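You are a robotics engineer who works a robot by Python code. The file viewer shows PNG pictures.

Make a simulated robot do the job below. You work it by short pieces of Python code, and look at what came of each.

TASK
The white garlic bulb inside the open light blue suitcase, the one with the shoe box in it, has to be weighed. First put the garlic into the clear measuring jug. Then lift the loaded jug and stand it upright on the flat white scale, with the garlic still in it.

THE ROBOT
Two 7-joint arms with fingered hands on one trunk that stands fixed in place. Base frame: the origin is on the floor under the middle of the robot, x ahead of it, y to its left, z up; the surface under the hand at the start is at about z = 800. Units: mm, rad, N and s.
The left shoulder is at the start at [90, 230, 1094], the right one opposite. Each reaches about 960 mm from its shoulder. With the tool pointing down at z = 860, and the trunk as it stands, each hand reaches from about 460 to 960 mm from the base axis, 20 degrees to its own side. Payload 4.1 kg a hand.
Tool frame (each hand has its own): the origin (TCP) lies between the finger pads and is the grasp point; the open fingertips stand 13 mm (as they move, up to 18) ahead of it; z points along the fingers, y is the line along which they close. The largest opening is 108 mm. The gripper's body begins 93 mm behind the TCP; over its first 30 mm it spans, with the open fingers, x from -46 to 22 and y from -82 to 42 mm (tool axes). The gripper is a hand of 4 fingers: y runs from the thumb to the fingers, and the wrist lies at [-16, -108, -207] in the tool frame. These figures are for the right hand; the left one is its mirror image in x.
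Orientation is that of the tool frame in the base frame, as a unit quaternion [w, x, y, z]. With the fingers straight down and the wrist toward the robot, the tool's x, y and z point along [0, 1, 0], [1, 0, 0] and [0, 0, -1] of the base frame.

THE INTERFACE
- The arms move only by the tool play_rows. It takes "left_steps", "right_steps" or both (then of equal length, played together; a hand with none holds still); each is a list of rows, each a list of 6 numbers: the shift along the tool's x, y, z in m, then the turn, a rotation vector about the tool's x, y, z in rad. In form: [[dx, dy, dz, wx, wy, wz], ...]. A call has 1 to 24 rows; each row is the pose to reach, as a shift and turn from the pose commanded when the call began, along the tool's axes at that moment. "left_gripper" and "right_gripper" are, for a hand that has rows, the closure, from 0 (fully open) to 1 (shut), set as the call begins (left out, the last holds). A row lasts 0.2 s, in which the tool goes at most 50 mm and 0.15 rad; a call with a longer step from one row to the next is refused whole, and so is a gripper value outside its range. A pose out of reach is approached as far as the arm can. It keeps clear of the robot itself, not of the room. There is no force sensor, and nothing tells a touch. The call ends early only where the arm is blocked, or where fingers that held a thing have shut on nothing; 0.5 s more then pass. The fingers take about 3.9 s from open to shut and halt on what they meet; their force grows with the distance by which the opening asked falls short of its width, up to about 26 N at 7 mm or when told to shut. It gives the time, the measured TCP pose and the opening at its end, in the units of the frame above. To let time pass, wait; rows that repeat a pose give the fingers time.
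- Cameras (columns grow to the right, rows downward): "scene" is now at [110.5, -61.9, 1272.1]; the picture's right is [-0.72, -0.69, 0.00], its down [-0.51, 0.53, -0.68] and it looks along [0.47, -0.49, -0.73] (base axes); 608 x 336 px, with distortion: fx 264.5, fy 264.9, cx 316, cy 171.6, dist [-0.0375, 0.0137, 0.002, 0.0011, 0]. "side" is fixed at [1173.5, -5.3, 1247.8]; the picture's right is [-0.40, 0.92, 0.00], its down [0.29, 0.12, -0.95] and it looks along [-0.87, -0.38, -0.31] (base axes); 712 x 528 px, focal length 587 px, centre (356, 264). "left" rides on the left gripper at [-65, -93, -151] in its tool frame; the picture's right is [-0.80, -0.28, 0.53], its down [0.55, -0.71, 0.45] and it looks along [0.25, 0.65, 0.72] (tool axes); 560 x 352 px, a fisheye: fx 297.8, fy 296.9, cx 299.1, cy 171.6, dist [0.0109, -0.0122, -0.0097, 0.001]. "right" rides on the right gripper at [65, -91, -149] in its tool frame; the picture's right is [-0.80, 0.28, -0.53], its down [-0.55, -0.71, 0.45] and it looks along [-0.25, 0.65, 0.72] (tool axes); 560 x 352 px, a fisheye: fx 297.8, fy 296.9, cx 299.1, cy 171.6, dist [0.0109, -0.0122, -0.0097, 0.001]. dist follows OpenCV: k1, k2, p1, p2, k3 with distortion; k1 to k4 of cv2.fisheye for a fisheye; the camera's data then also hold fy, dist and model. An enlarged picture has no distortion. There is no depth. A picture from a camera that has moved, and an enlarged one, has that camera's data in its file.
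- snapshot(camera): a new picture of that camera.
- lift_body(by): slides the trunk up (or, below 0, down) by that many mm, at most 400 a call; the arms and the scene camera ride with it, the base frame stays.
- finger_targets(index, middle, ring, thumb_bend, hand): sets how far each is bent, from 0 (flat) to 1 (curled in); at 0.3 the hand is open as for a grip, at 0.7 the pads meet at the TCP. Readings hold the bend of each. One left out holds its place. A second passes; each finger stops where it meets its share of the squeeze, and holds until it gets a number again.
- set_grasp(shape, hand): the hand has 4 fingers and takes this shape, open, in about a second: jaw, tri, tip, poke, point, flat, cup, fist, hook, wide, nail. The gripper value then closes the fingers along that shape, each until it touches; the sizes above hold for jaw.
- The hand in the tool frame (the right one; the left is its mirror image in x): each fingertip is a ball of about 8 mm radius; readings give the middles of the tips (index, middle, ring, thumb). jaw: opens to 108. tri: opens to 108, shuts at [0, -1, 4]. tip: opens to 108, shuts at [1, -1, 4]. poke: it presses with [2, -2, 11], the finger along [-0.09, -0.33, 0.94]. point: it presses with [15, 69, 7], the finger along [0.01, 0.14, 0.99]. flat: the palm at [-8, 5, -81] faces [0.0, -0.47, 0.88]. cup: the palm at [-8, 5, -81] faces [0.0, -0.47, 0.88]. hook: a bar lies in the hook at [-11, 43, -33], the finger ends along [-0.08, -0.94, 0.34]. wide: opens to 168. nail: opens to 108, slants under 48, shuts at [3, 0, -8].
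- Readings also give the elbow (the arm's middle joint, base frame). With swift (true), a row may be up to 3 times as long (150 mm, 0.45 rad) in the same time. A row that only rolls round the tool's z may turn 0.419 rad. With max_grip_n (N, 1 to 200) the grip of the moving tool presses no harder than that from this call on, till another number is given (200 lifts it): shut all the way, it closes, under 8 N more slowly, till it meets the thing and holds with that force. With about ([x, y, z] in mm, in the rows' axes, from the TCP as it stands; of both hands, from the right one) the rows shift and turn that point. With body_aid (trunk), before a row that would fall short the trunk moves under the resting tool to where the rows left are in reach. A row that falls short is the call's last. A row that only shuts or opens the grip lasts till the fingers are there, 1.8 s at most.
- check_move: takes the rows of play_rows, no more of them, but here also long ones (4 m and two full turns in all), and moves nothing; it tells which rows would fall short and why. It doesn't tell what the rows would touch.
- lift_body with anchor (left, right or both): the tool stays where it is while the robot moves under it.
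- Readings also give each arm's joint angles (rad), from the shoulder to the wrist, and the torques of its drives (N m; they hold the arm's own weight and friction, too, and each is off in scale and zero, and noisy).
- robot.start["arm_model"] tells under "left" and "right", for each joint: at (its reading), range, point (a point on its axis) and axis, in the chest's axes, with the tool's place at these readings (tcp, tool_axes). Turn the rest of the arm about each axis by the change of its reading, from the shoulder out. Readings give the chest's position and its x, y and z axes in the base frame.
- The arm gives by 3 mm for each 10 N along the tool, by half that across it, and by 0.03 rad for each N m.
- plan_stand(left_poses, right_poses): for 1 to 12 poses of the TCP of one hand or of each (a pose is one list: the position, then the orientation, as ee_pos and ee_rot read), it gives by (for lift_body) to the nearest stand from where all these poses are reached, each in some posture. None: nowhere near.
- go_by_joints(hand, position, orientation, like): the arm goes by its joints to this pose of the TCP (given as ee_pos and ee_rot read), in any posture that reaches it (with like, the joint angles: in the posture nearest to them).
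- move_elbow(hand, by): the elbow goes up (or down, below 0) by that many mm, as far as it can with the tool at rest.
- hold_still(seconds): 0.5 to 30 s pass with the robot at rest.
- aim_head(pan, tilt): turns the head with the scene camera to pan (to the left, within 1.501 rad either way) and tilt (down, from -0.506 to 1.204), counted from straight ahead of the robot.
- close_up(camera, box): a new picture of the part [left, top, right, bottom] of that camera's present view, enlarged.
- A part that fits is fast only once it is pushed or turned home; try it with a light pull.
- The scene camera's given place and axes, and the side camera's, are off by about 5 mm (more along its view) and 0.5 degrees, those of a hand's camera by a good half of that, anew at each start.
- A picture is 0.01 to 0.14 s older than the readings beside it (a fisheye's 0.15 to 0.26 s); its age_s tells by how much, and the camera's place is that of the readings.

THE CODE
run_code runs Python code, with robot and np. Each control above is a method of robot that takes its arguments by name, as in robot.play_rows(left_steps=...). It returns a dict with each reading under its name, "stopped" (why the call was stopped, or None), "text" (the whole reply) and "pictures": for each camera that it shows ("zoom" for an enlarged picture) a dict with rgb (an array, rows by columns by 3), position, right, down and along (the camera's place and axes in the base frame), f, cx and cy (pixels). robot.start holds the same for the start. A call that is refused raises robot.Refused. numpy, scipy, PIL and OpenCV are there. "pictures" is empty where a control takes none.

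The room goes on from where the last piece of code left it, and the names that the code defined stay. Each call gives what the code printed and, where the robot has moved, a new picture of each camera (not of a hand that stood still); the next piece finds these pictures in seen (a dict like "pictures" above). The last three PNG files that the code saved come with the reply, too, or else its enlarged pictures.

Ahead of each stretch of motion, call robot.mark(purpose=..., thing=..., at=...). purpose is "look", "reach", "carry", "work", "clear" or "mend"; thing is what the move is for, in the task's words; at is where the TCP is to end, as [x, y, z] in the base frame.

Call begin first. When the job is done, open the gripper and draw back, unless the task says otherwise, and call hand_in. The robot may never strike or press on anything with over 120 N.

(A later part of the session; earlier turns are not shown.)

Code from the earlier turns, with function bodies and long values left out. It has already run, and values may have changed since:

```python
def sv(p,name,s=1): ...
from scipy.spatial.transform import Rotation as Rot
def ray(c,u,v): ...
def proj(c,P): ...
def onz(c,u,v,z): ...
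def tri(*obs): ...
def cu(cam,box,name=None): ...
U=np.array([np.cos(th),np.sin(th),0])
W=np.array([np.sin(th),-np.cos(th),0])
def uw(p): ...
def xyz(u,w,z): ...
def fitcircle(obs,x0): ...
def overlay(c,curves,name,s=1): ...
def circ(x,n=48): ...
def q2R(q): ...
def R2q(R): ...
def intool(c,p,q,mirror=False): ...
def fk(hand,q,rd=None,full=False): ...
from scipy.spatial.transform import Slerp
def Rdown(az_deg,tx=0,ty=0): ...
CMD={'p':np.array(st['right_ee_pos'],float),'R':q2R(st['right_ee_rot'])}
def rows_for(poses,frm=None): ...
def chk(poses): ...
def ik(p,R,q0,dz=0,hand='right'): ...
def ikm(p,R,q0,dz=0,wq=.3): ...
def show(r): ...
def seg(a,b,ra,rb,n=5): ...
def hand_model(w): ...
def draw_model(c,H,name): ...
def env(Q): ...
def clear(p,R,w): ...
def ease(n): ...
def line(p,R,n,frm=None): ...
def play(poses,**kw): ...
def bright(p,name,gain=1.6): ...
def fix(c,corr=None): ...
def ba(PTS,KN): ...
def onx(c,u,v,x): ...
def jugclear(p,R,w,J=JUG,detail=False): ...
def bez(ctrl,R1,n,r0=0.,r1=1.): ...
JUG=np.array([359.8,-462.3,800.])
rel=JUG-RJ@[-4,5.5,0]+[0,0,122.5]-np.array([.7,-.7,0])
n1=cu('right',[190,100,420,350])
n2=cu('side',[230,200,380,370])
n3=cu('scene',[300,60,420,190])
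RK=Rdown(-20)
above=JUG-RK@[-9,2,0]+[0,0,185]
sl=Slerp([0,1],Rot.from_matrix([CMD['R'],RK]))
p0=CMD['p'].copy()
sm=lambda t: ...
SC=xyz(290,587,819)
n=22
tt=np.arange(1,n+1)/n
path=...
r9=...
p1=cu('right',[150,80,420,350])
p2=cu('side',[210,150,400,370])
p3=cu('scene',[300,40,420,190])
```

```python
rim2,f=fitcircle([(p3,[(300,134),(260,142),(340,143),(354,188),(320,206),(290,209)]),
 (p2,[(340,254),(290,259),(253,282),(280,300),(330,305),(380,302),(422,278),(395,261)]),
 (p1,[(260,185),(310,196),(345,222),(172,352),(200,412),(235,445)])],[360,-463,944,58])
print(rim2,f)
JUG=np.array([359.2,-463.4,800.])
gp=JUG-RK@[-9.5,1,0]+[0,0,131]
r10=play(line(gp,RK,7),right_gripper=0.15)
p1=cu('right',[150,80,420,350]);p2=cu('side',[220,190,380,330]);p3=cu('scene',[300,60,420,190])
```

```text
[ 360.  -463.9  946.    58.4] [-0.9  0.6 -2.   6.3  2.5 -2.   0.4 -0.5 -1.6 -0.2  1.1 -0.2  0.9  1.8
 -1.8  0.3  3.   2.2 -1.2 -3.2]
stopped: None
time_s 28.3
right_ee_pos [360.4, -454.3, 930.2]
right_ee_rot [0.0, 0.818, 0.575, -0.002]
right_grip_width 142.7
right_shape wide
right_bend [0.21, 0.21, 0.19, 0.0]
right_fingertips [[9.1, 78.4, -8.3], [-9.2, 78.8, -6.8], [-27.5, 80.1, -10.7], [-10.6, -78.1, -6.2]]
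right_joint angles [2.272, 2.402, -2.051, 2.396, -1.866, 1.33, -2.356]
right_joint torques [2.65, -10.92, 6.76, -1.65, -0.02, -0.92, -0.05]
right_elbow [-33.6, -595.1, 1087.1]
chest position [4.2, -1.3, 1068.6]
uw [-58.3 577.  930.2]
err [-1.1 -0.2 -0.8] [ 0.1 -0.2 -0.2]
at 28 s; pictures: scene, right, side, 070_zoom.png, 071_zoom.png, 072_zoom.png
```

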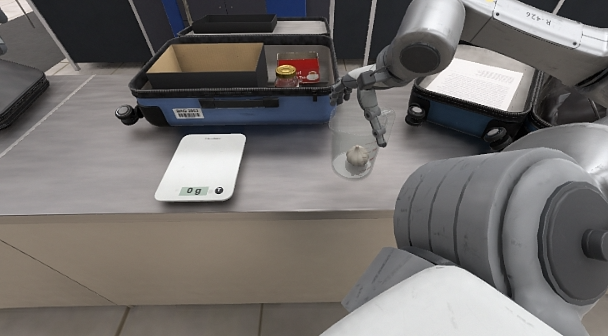

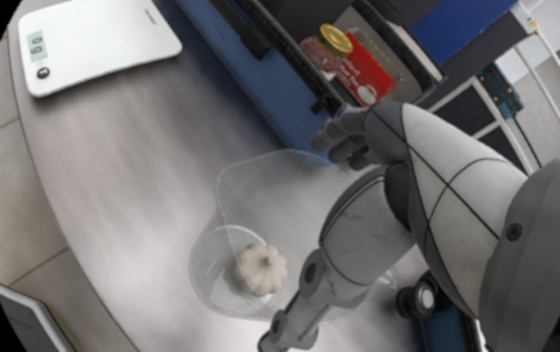

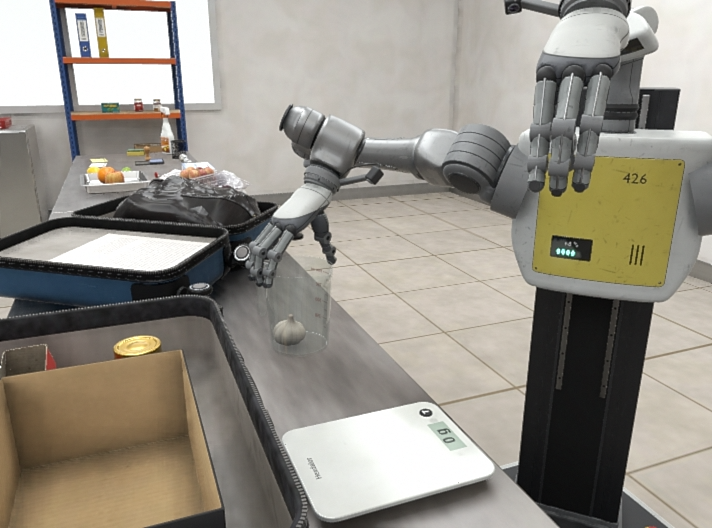

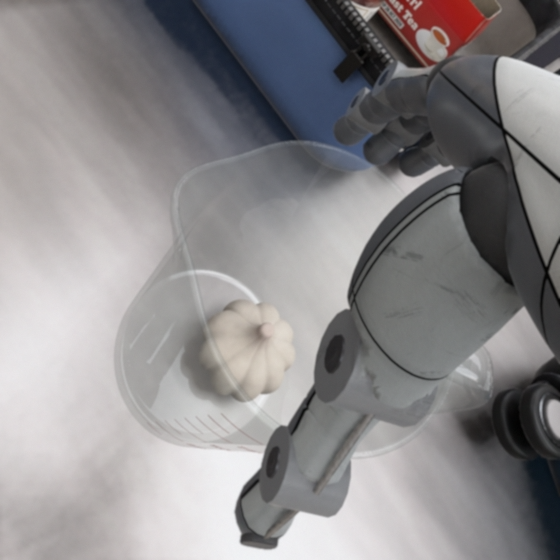

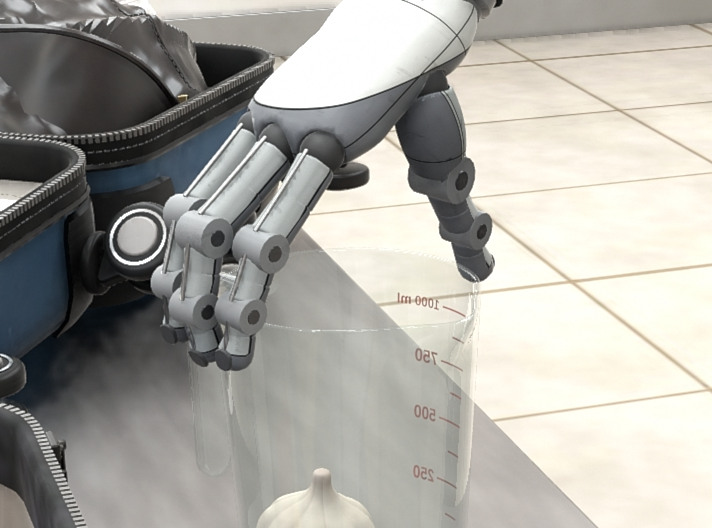

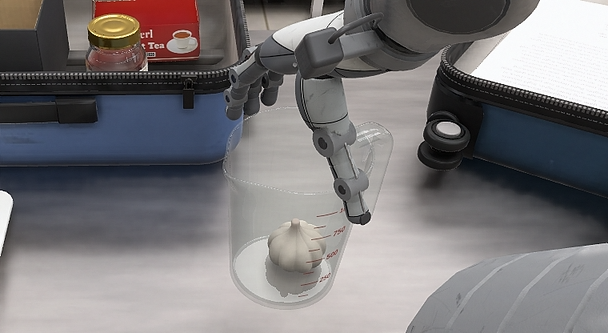

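```python
r11=play([(CMD['p'],CMD['R'])],right_gripper=1.0,max_grip_n=18)
q1_=cu('right',[150,80,420,350]);q2_=cu('side',[210,190,400,370]);q3_=cu('scene',[300,60,420,190])
```

```text
stopped: None
time_s 30.2
right_ee_pos [360.6, -453.1, 932.5]
right_ee_rot [0.0, 0.818, 0.575, -0.001]
right_grip_width 115.9
right_shape wide
right_bend [0.29, 0.28, 0.29, 0.37]
right_fingertips [[9.1, 64.8, 0.9], [-10.4, 66.2, 1.3], [-26.8, 64.2, -1.5], [-7.5, -62.7, 0.5]]
right_joint angles [2.272, 2.402, -2.049, 2.395, -1.862, 1.332, -2.356]
right_joint torques [2.21, -11.68, 5.95, -2.5, -0.06, -0.63, -0.12]
right_elbow [-33.6, -595.1, 1087.1]
chest position [3.9, -1.0, 1068.6]
uw [-57.4 576.2 932.5]
err [-0.9  1.   1.5] [ 0.1 -0.1 -0.2]
at 30 s; pictures: scene, right, side, 075_zoom.png, 076_zoom.png, 077_zoom.png
```

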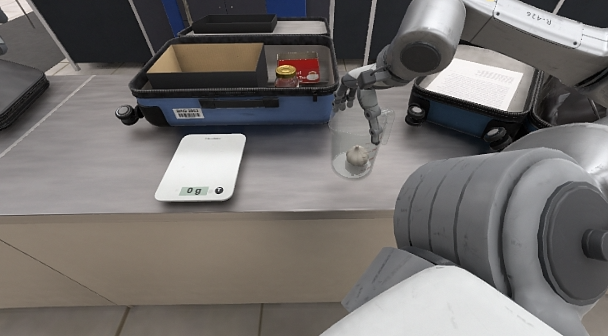

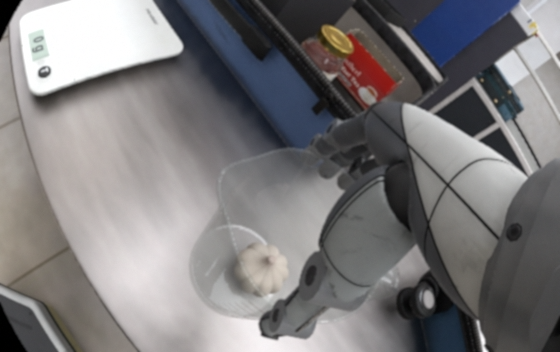

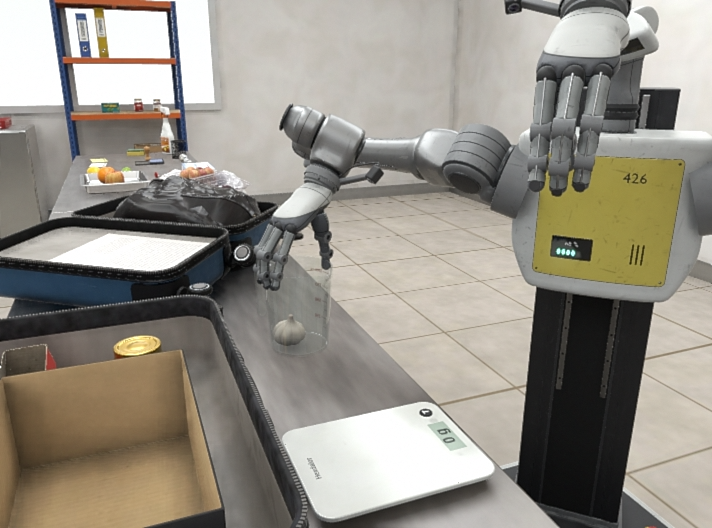

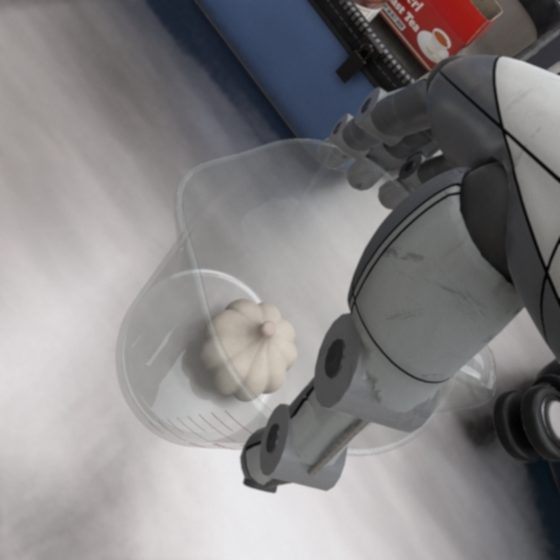

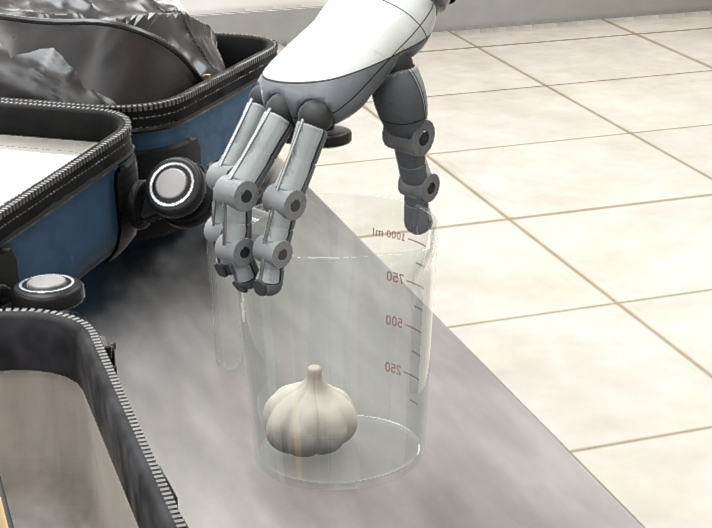

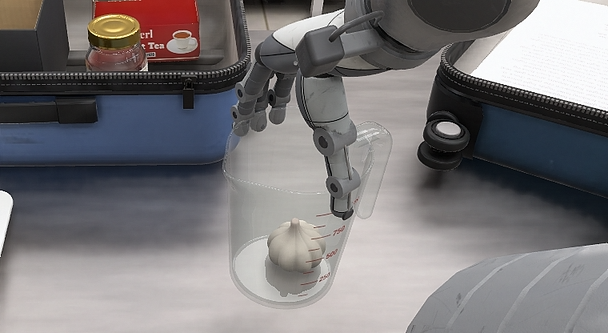

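```python
robot.mark(purpose='carry',thing='clear measuring jug with the garlic',at=(gp-JUG+SC).tolist())
r12=play(line(gp+[0,0,32],RK,6))
s1=cu('right',[150,80,420,350]);s2=cu('side',[210,190,400,370]);s3=cu('scene',[300,60,420,190])
```

```text
stopped: None
time_s 31.9
right_ee_pos [361.1, -454.5, 963.3]
right_ee_rot [0.0, 0.818, 0.575, -0.001]
right_grip_width 114.8
right_shape wide
right_bend [0.29, 0.28, 0.29, 0.37]
right_fingertips [[8.4, 65.8, 0.7], [-8.5, 67.3, 2.4], [-27.4, 64.8, -1.4], [-6.9, -61.7, 1.0]]
right_joint angles [2.211, 2.365, -1.915, 2.37, -1.773, 1.356, -2.365]
right_joint torques [3.01, -10.59, 7.58, -3.39, 0.21, -0.9, 0.0]
right_elbow [-30.7, -593.8, 1108.2]
chest position [4.4, -1.4, 1068.9]
uw [-58.  577.6 963.3]
err [-0.4 -0.4  0.3] [ 0.1 -0.1 -0.2]
at 32 s; pictures: scene, right, side, 080_zoom.png, 081_zoom.png, 082_zoom.png
```

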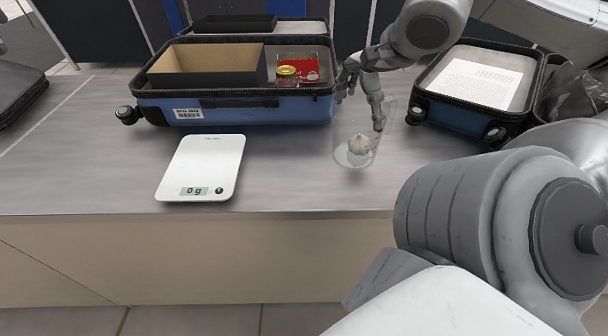

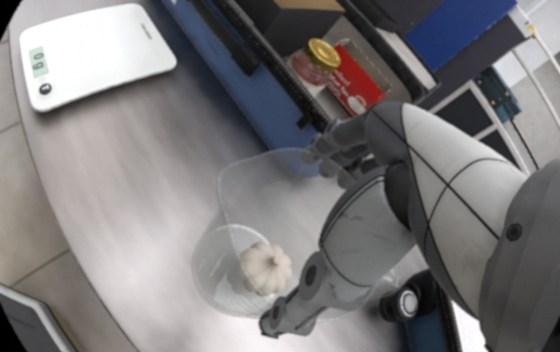

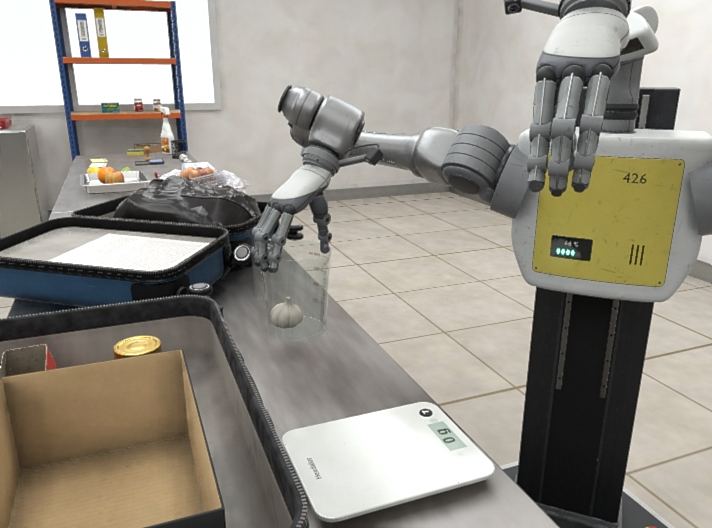

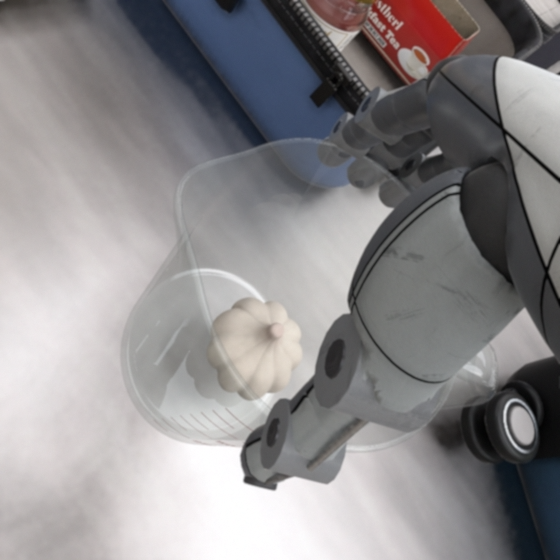

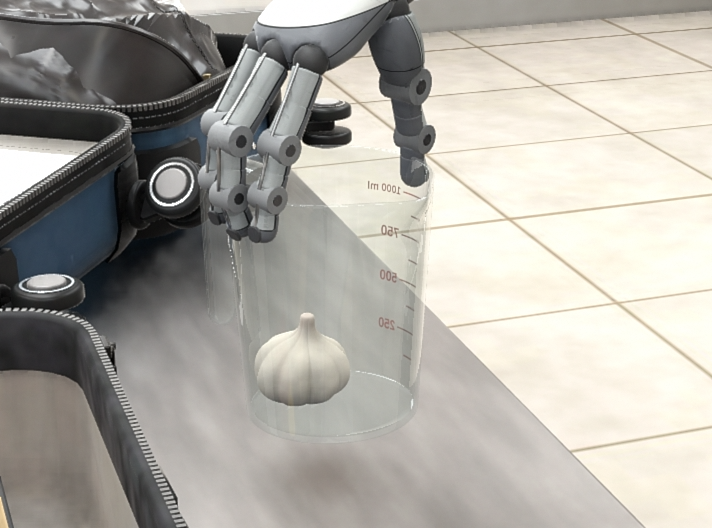

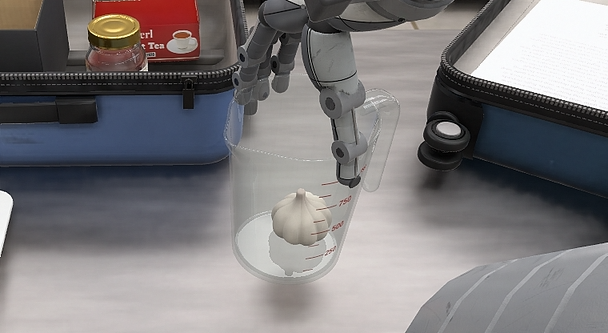

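```python
tgt=gp-JUG+SC
path=bez([CMD['p']+U*25+[0,0,24],tgt-U*40+[0,0,48],tgt+[0,0,14]],RK,22)
for p,R in path[::3]: print(uw(p-gp+JUG))
c=chk(path)
if 'every row' in c['text']:
    r13=play(path)
    t1=cu('right',[150,80,420,350]);t2=cu('side',[270,280,510,528]);t3=cu('scene',[130,70,280,215])
```

```text
[-64.1 582.6 833.2]
[-38.8 582.9 841.7]
[ 14.9 583.6 849.2]
[ 86.7 584.6 853.7]
[163.3 585.6 854. ]
[230.5 586.4 849.5]
[275.6 586.9 840.4]
[290. 587. 833.]
every row is in reach
right fingertips at the last pose, as now bent (base frame): [[685.0, -224.0, 963.0], [679.0, -241.0, 962.0], [671.0, -257.0, 965.0], [559.0, -195.0, 963.0]]
stopped: None
time_s 36.8
right_ee_pos [619.6, -207.4, 962.9]
right_ee_rot [0.0, 0.818, 0.575, -0.001]
right_grip_width 114.8
right_shape wide
right_bend [0.3, 0.28, 0.29, 0.35]
right_fingertips [[8.9, 64.2, 1.4], [-9.3, 66.0, 3.1], [-26.9, 64.0, 0.0], [-7.8, -62.8, 1.6]]
right_joint angles [2.08, 1.127, -1.932, 1.854, -1.745, 1.143, -1.623]
right_joint torques [20.64, 2.22, 7.52, -5.45, -0.31, -0.27, 0.09]
right_elbow [337.6, -446.1, 1300.6]
chest position [4.0, -1.2, 1069.8]
uw [299.6 580.7 962.9]
err [ 0.2  2.  -1.1] [ 0.1 -0.1 -0.2]
at 37 s; pictures: scene, right, side, 086_zoom.png, 087_zoom.png, 088_zoom.png
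```

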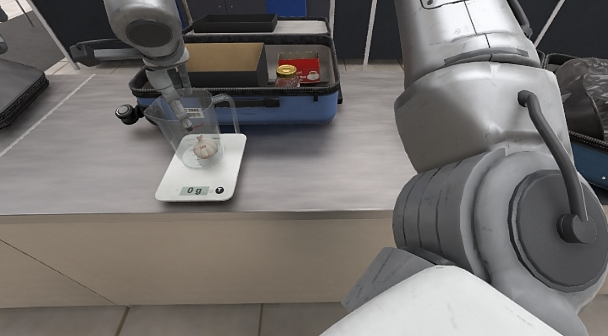

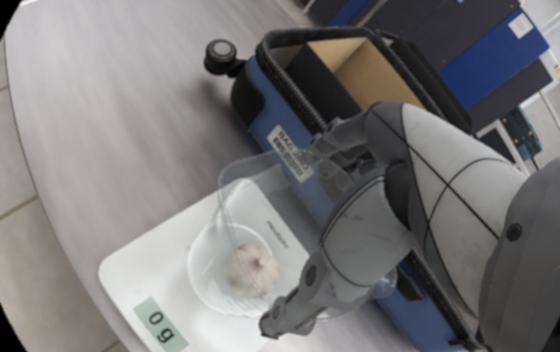

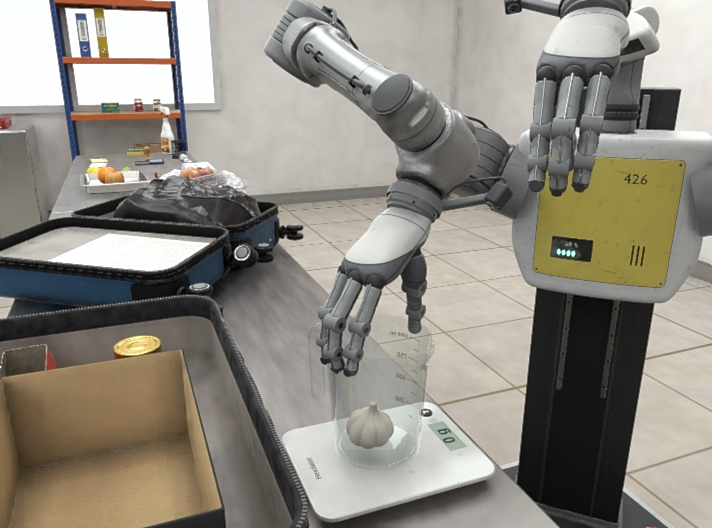

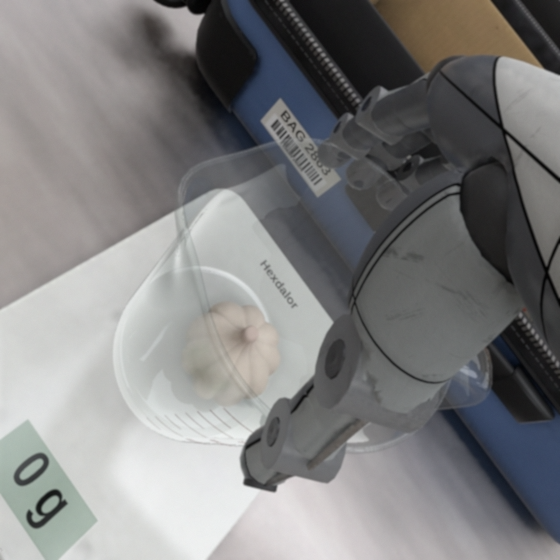

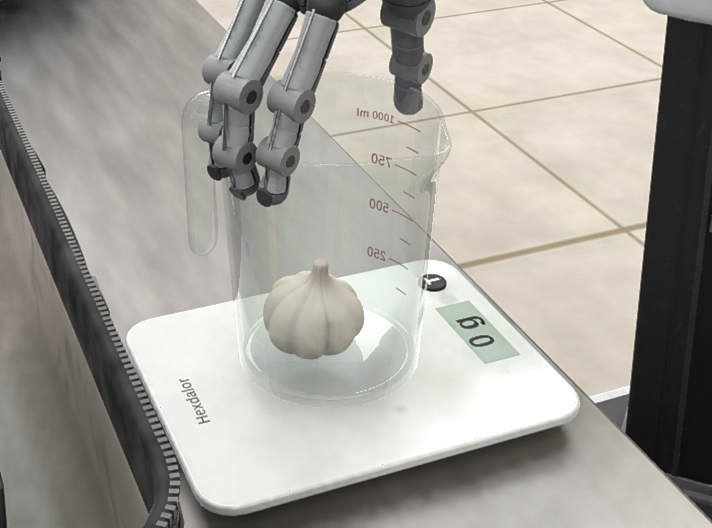

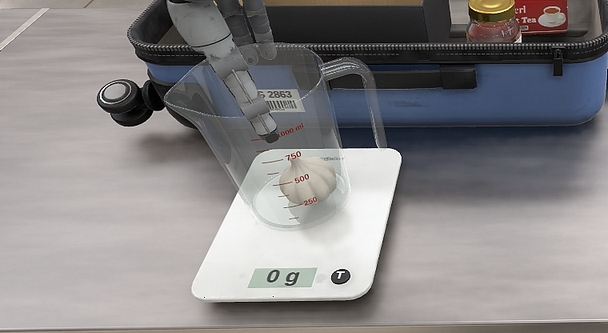

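```python
print(tri((fix(t1),28,419),(fix(t2),487,364)),tri((fix(t1),98,520),(fix(t2),435,307)),tri((fix(t1),279,285),(fix(t2),194,401)))
r14=play(line(CMD['p']-[0,0,12.5],RK,5))
t1=cu('right',[120,150,340,350]);t2=cu('side',[270,280,510,528]);t3=cu('scene',[130,70,280,215])
```

```text
(array([ 578.8, -136.3,  823.4]), [0.5, 0.5]) (array([ 537.7, -178.4,  824. ]), [0.5, 0.5]) (array([ 671.6, -272.8,  819.9]), [0.4, 0.4])
stopped: None
time_s 38.3
right_ee_pos [620.5, -207.7, 952.7]
right_ee_rot [0.0, 0.818, 0.575, -0.001]
right_grip_width 114.8
right_shape wide
right_bend [0.3, 0.28, 0.29, 0.35]
right_fingertips [[8.9, 64.2, 1.4], [-9.3, 66.0, 3.1], [-26.9, 64.0, 0.0], [-7.8, -62.8, 1.6]]
right_joint angles [2.063, 1.122, -1.936, 1.861, -1.768, 1.133, -1.6]
right_joint torques [20.57, 2.43, 7.75, -5.85, -0.24, -0.22, -0.05]
right_elbow [343.9, -440.8, 1295.2]
chest position [3.9, -1.3, 1069.8]
uw [300.  581.5 952.7]
err [1.1 1.7 1.2] [ 0.1 -0.1 -0.2]
at 38 s; pictures: scene, right, side, 091_zoom.png, 092_zoom.png, 093_zoom.png
```

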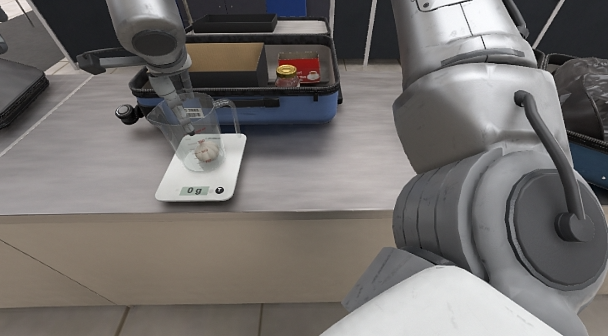

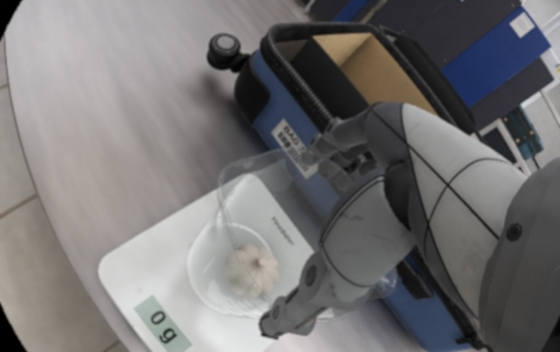

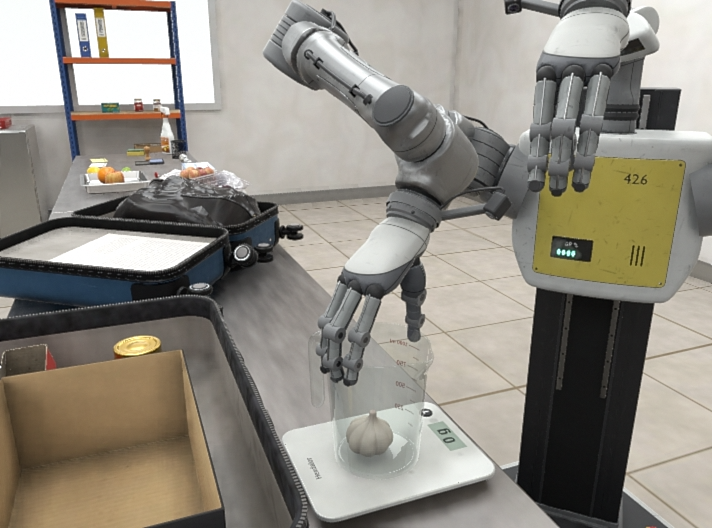

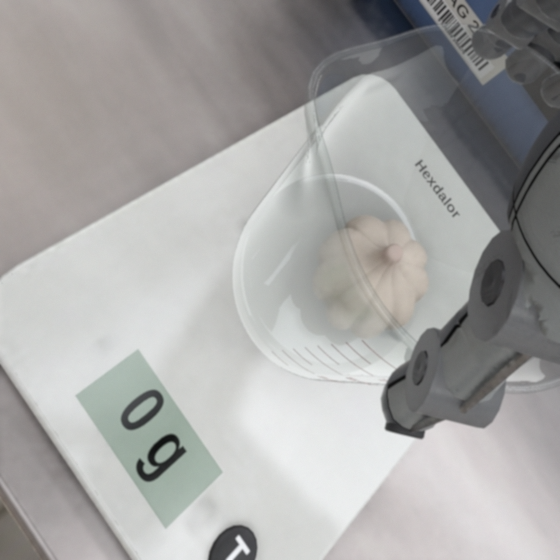

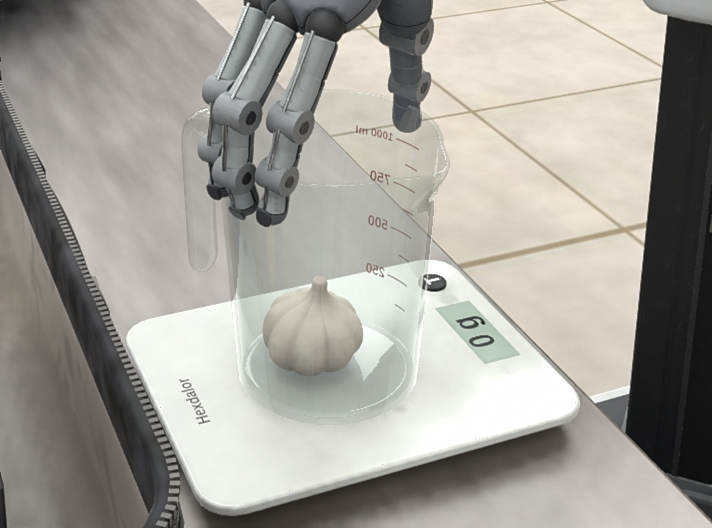

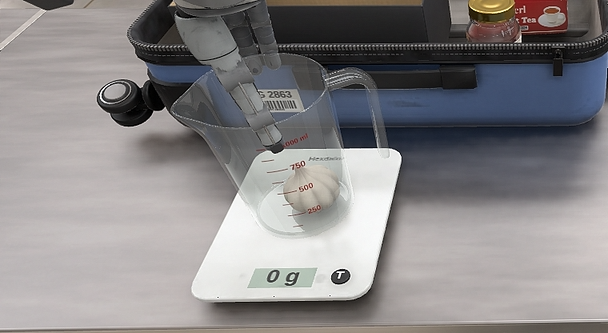

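```python
r15=play(line(CMD['p']-[0,0,3.5],RK,3))
t2=cu('side',[270,280,510,528])
```

```text
stopped: None
time_s 39.4
right_ee_pos [620.0, -207.2, 951.7]
right_ee_rot [0.0, 0.818, 0.575, -0.002]
right_grip_width 106.1
right_shape wide
right_bend [0.3, 0.28, 0.29, 0.35]
right_fingertips [[8.9, 64.2, 1.4], [-9.3, 66.0, 3.1], [-26.9, 64.0, 0.0], [-7.8, -62.8, 1.6]]
right_joint angles [2.059, 1.119, -1.936, 1.861, -1.772, 1.133, -1.599]
right_joint torques [16.93, 0.61, 4.61, -4.73, 0.14, 0.34, -0.17]
right_elbow [342.3, -439.1, 1294.8]
chest position [4.1, -0.3, 1068.5]
uw [300.  580.8 951.7]
err [0.6 2.2 3.7] [ 0.1 -0.2 -0.2]
at 39 s; pictures: scene, right, side, 096_zoom.png
```

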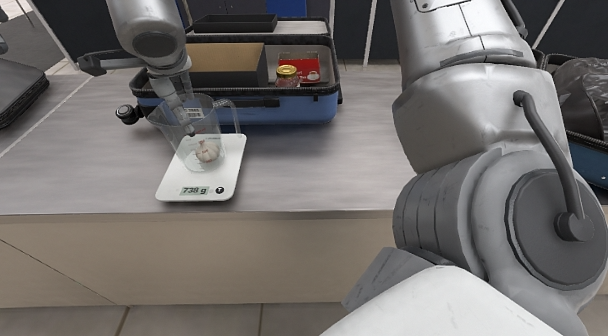

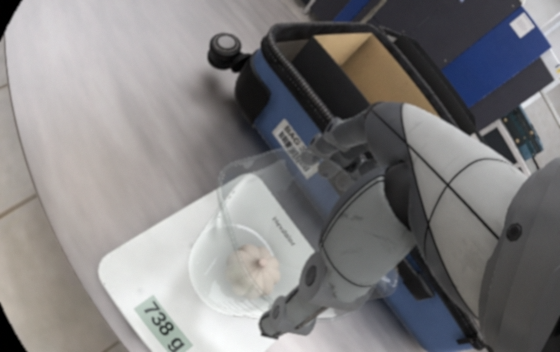

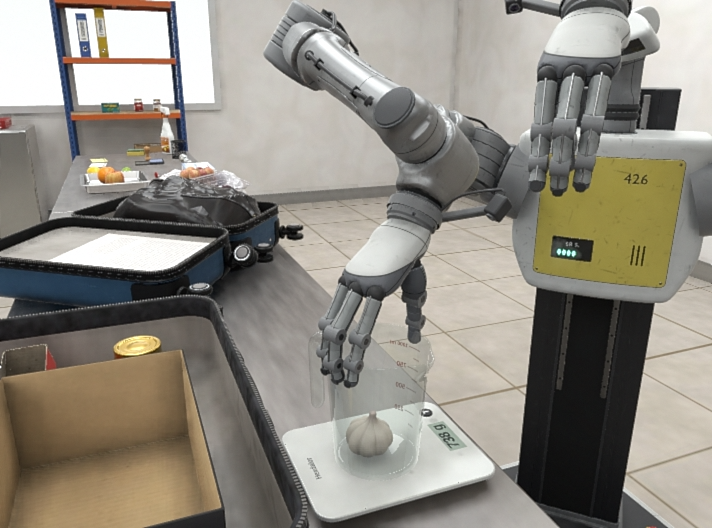

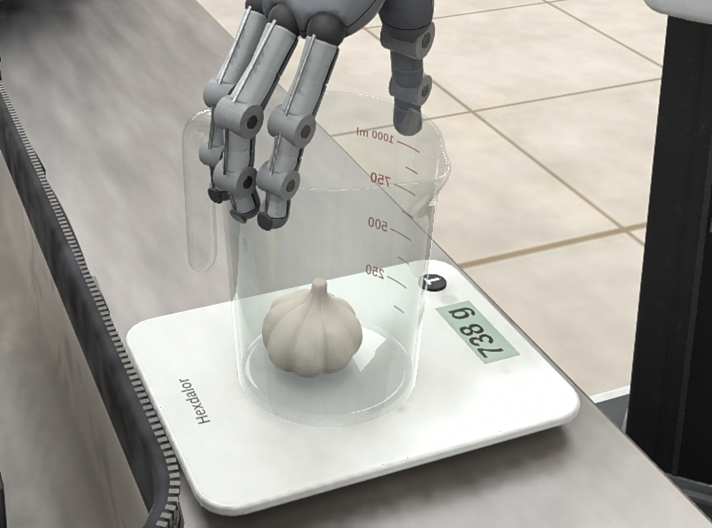

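```python
end=CMD['p']-U*110-W*10+[0,0,135]
robot.mark(purpose='clear',thing='clear measuring jug',at=end.tolist())
r16=play([(CMD['p'],CMD['R'])],right_gripper=0.1)
if r16['right_grip_width']>135:
    path=bez([CMD['p']+[0,0,80],CMD['p']+[0,0,125]-U*20,end],RK,12)
    c=chk(path)
    if 'every row' in c['text']: r17=play(path,right_gripper=0.0)
u1=cu('side',[270,280,510,528]);u2=cu('scene',[110,0,370,215]);u3=cu('left',[400,100,560,320])
```

```text
stopped: None
time_s 41.3
right_ee_pos [619.7, -208.7, 949.1]
right_ee_rot [0.0, 0.818, 0.575, -0.001]
right_grip_width 152.1
right_shape wide
right_bend [0.16, 0.19, 0.17, 0.0]
right_fingertips [[8.4, 86.2, -13.0], [-9.5, 84.1, -10.7], [-27.4, 84.2, -14.6], [-9.4, -83.3, -12.1]]
right_joint angles [2.056, 1.121, -1.937, 1.864, -1.777, 1.131, -1.592]
right_joint torques [20.01, 1.14, 7.55, -5.22, -0.26, -0.24, 0.01]
right_elbow [344.9, -443.3, 1291.8]
chest position [4.4, -0.8, 1068.4]
uw [298.8 581.7 949.1]
err [0.3 0.7 1.1] [ 0.1 -0.1 -0.2]
every row is in reach
right fingertips at the last pose, as now bent (base frame): [[617.0, -300.0, 1096.0], [609.0, -317.0, 1094.0], [603.0, -334.0, 1098.0], [452.0, -260.0, 1095.0]]
stopped: None
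time_s 44.2
right_ee_pos [533.8, -277.7, 1083.5]
right_ee_rot [0.0, 0.818, 0.575, -0.001]
right_grip_width 167.1
right_shape wide
right_bend [0.12, 0.14, 0.11, 0.0]
right_fingertips [[8.9, 91.2, -19.5], [-9.6, 91.0, -18.8], [-27.2, 92.0, -22.0], [-9.8, -89.8, -15.6]]
right_joint angles [2.32, 1.466, -1.895, 1.993, -1.573, 1.344, -1.876]
right_joint torques [14.6, -5.59, 6.67, -6.62, -0.04, -0.42, -0.1]
right_elbow [223.6, -518.9, 1313.4]
chest position [4.3, -2.2, 1068.2]
uw [ 189.1  571.2 1083.5]
err [0.2 1.2 0.5] [ 0.1 -0.1 -0.2]
at 44 s; pictures: scene, right, side, 101_zoom.png, 102_zoom.png, 103_zoom.png
```

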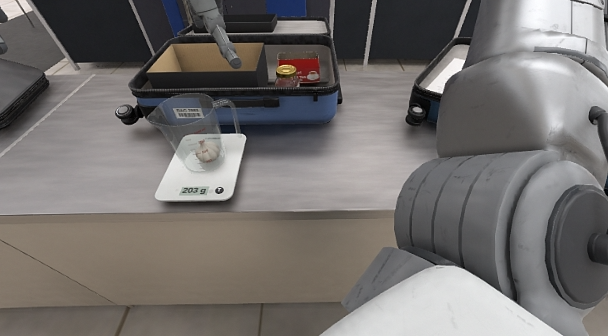

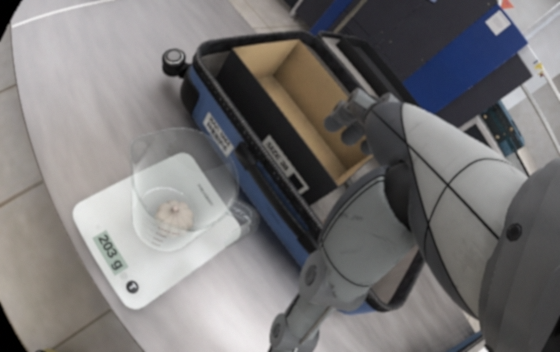

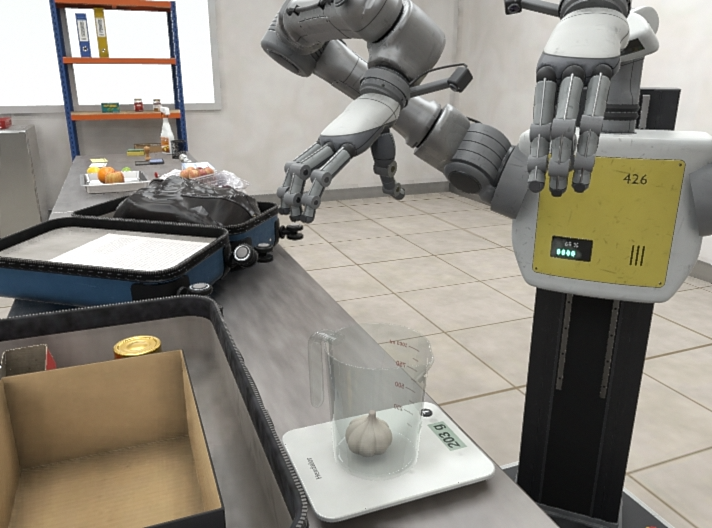

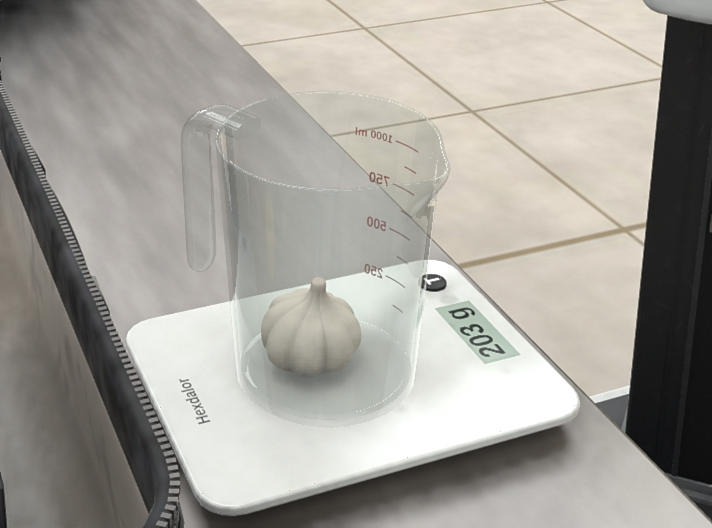

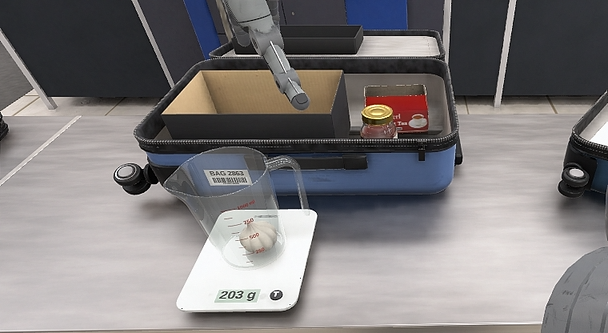

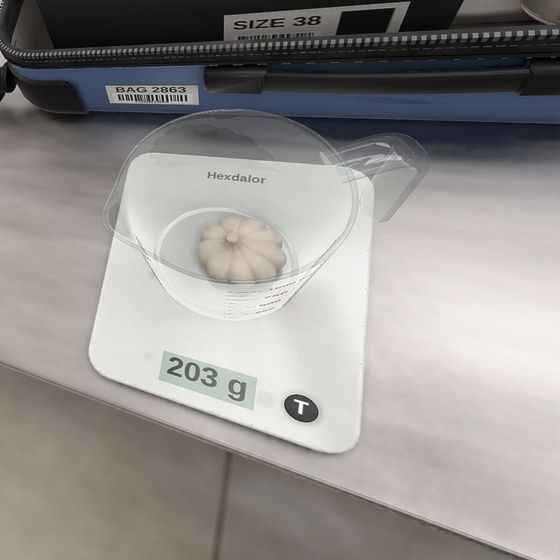

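Request:
hand_in()

```text
Handed in.
```

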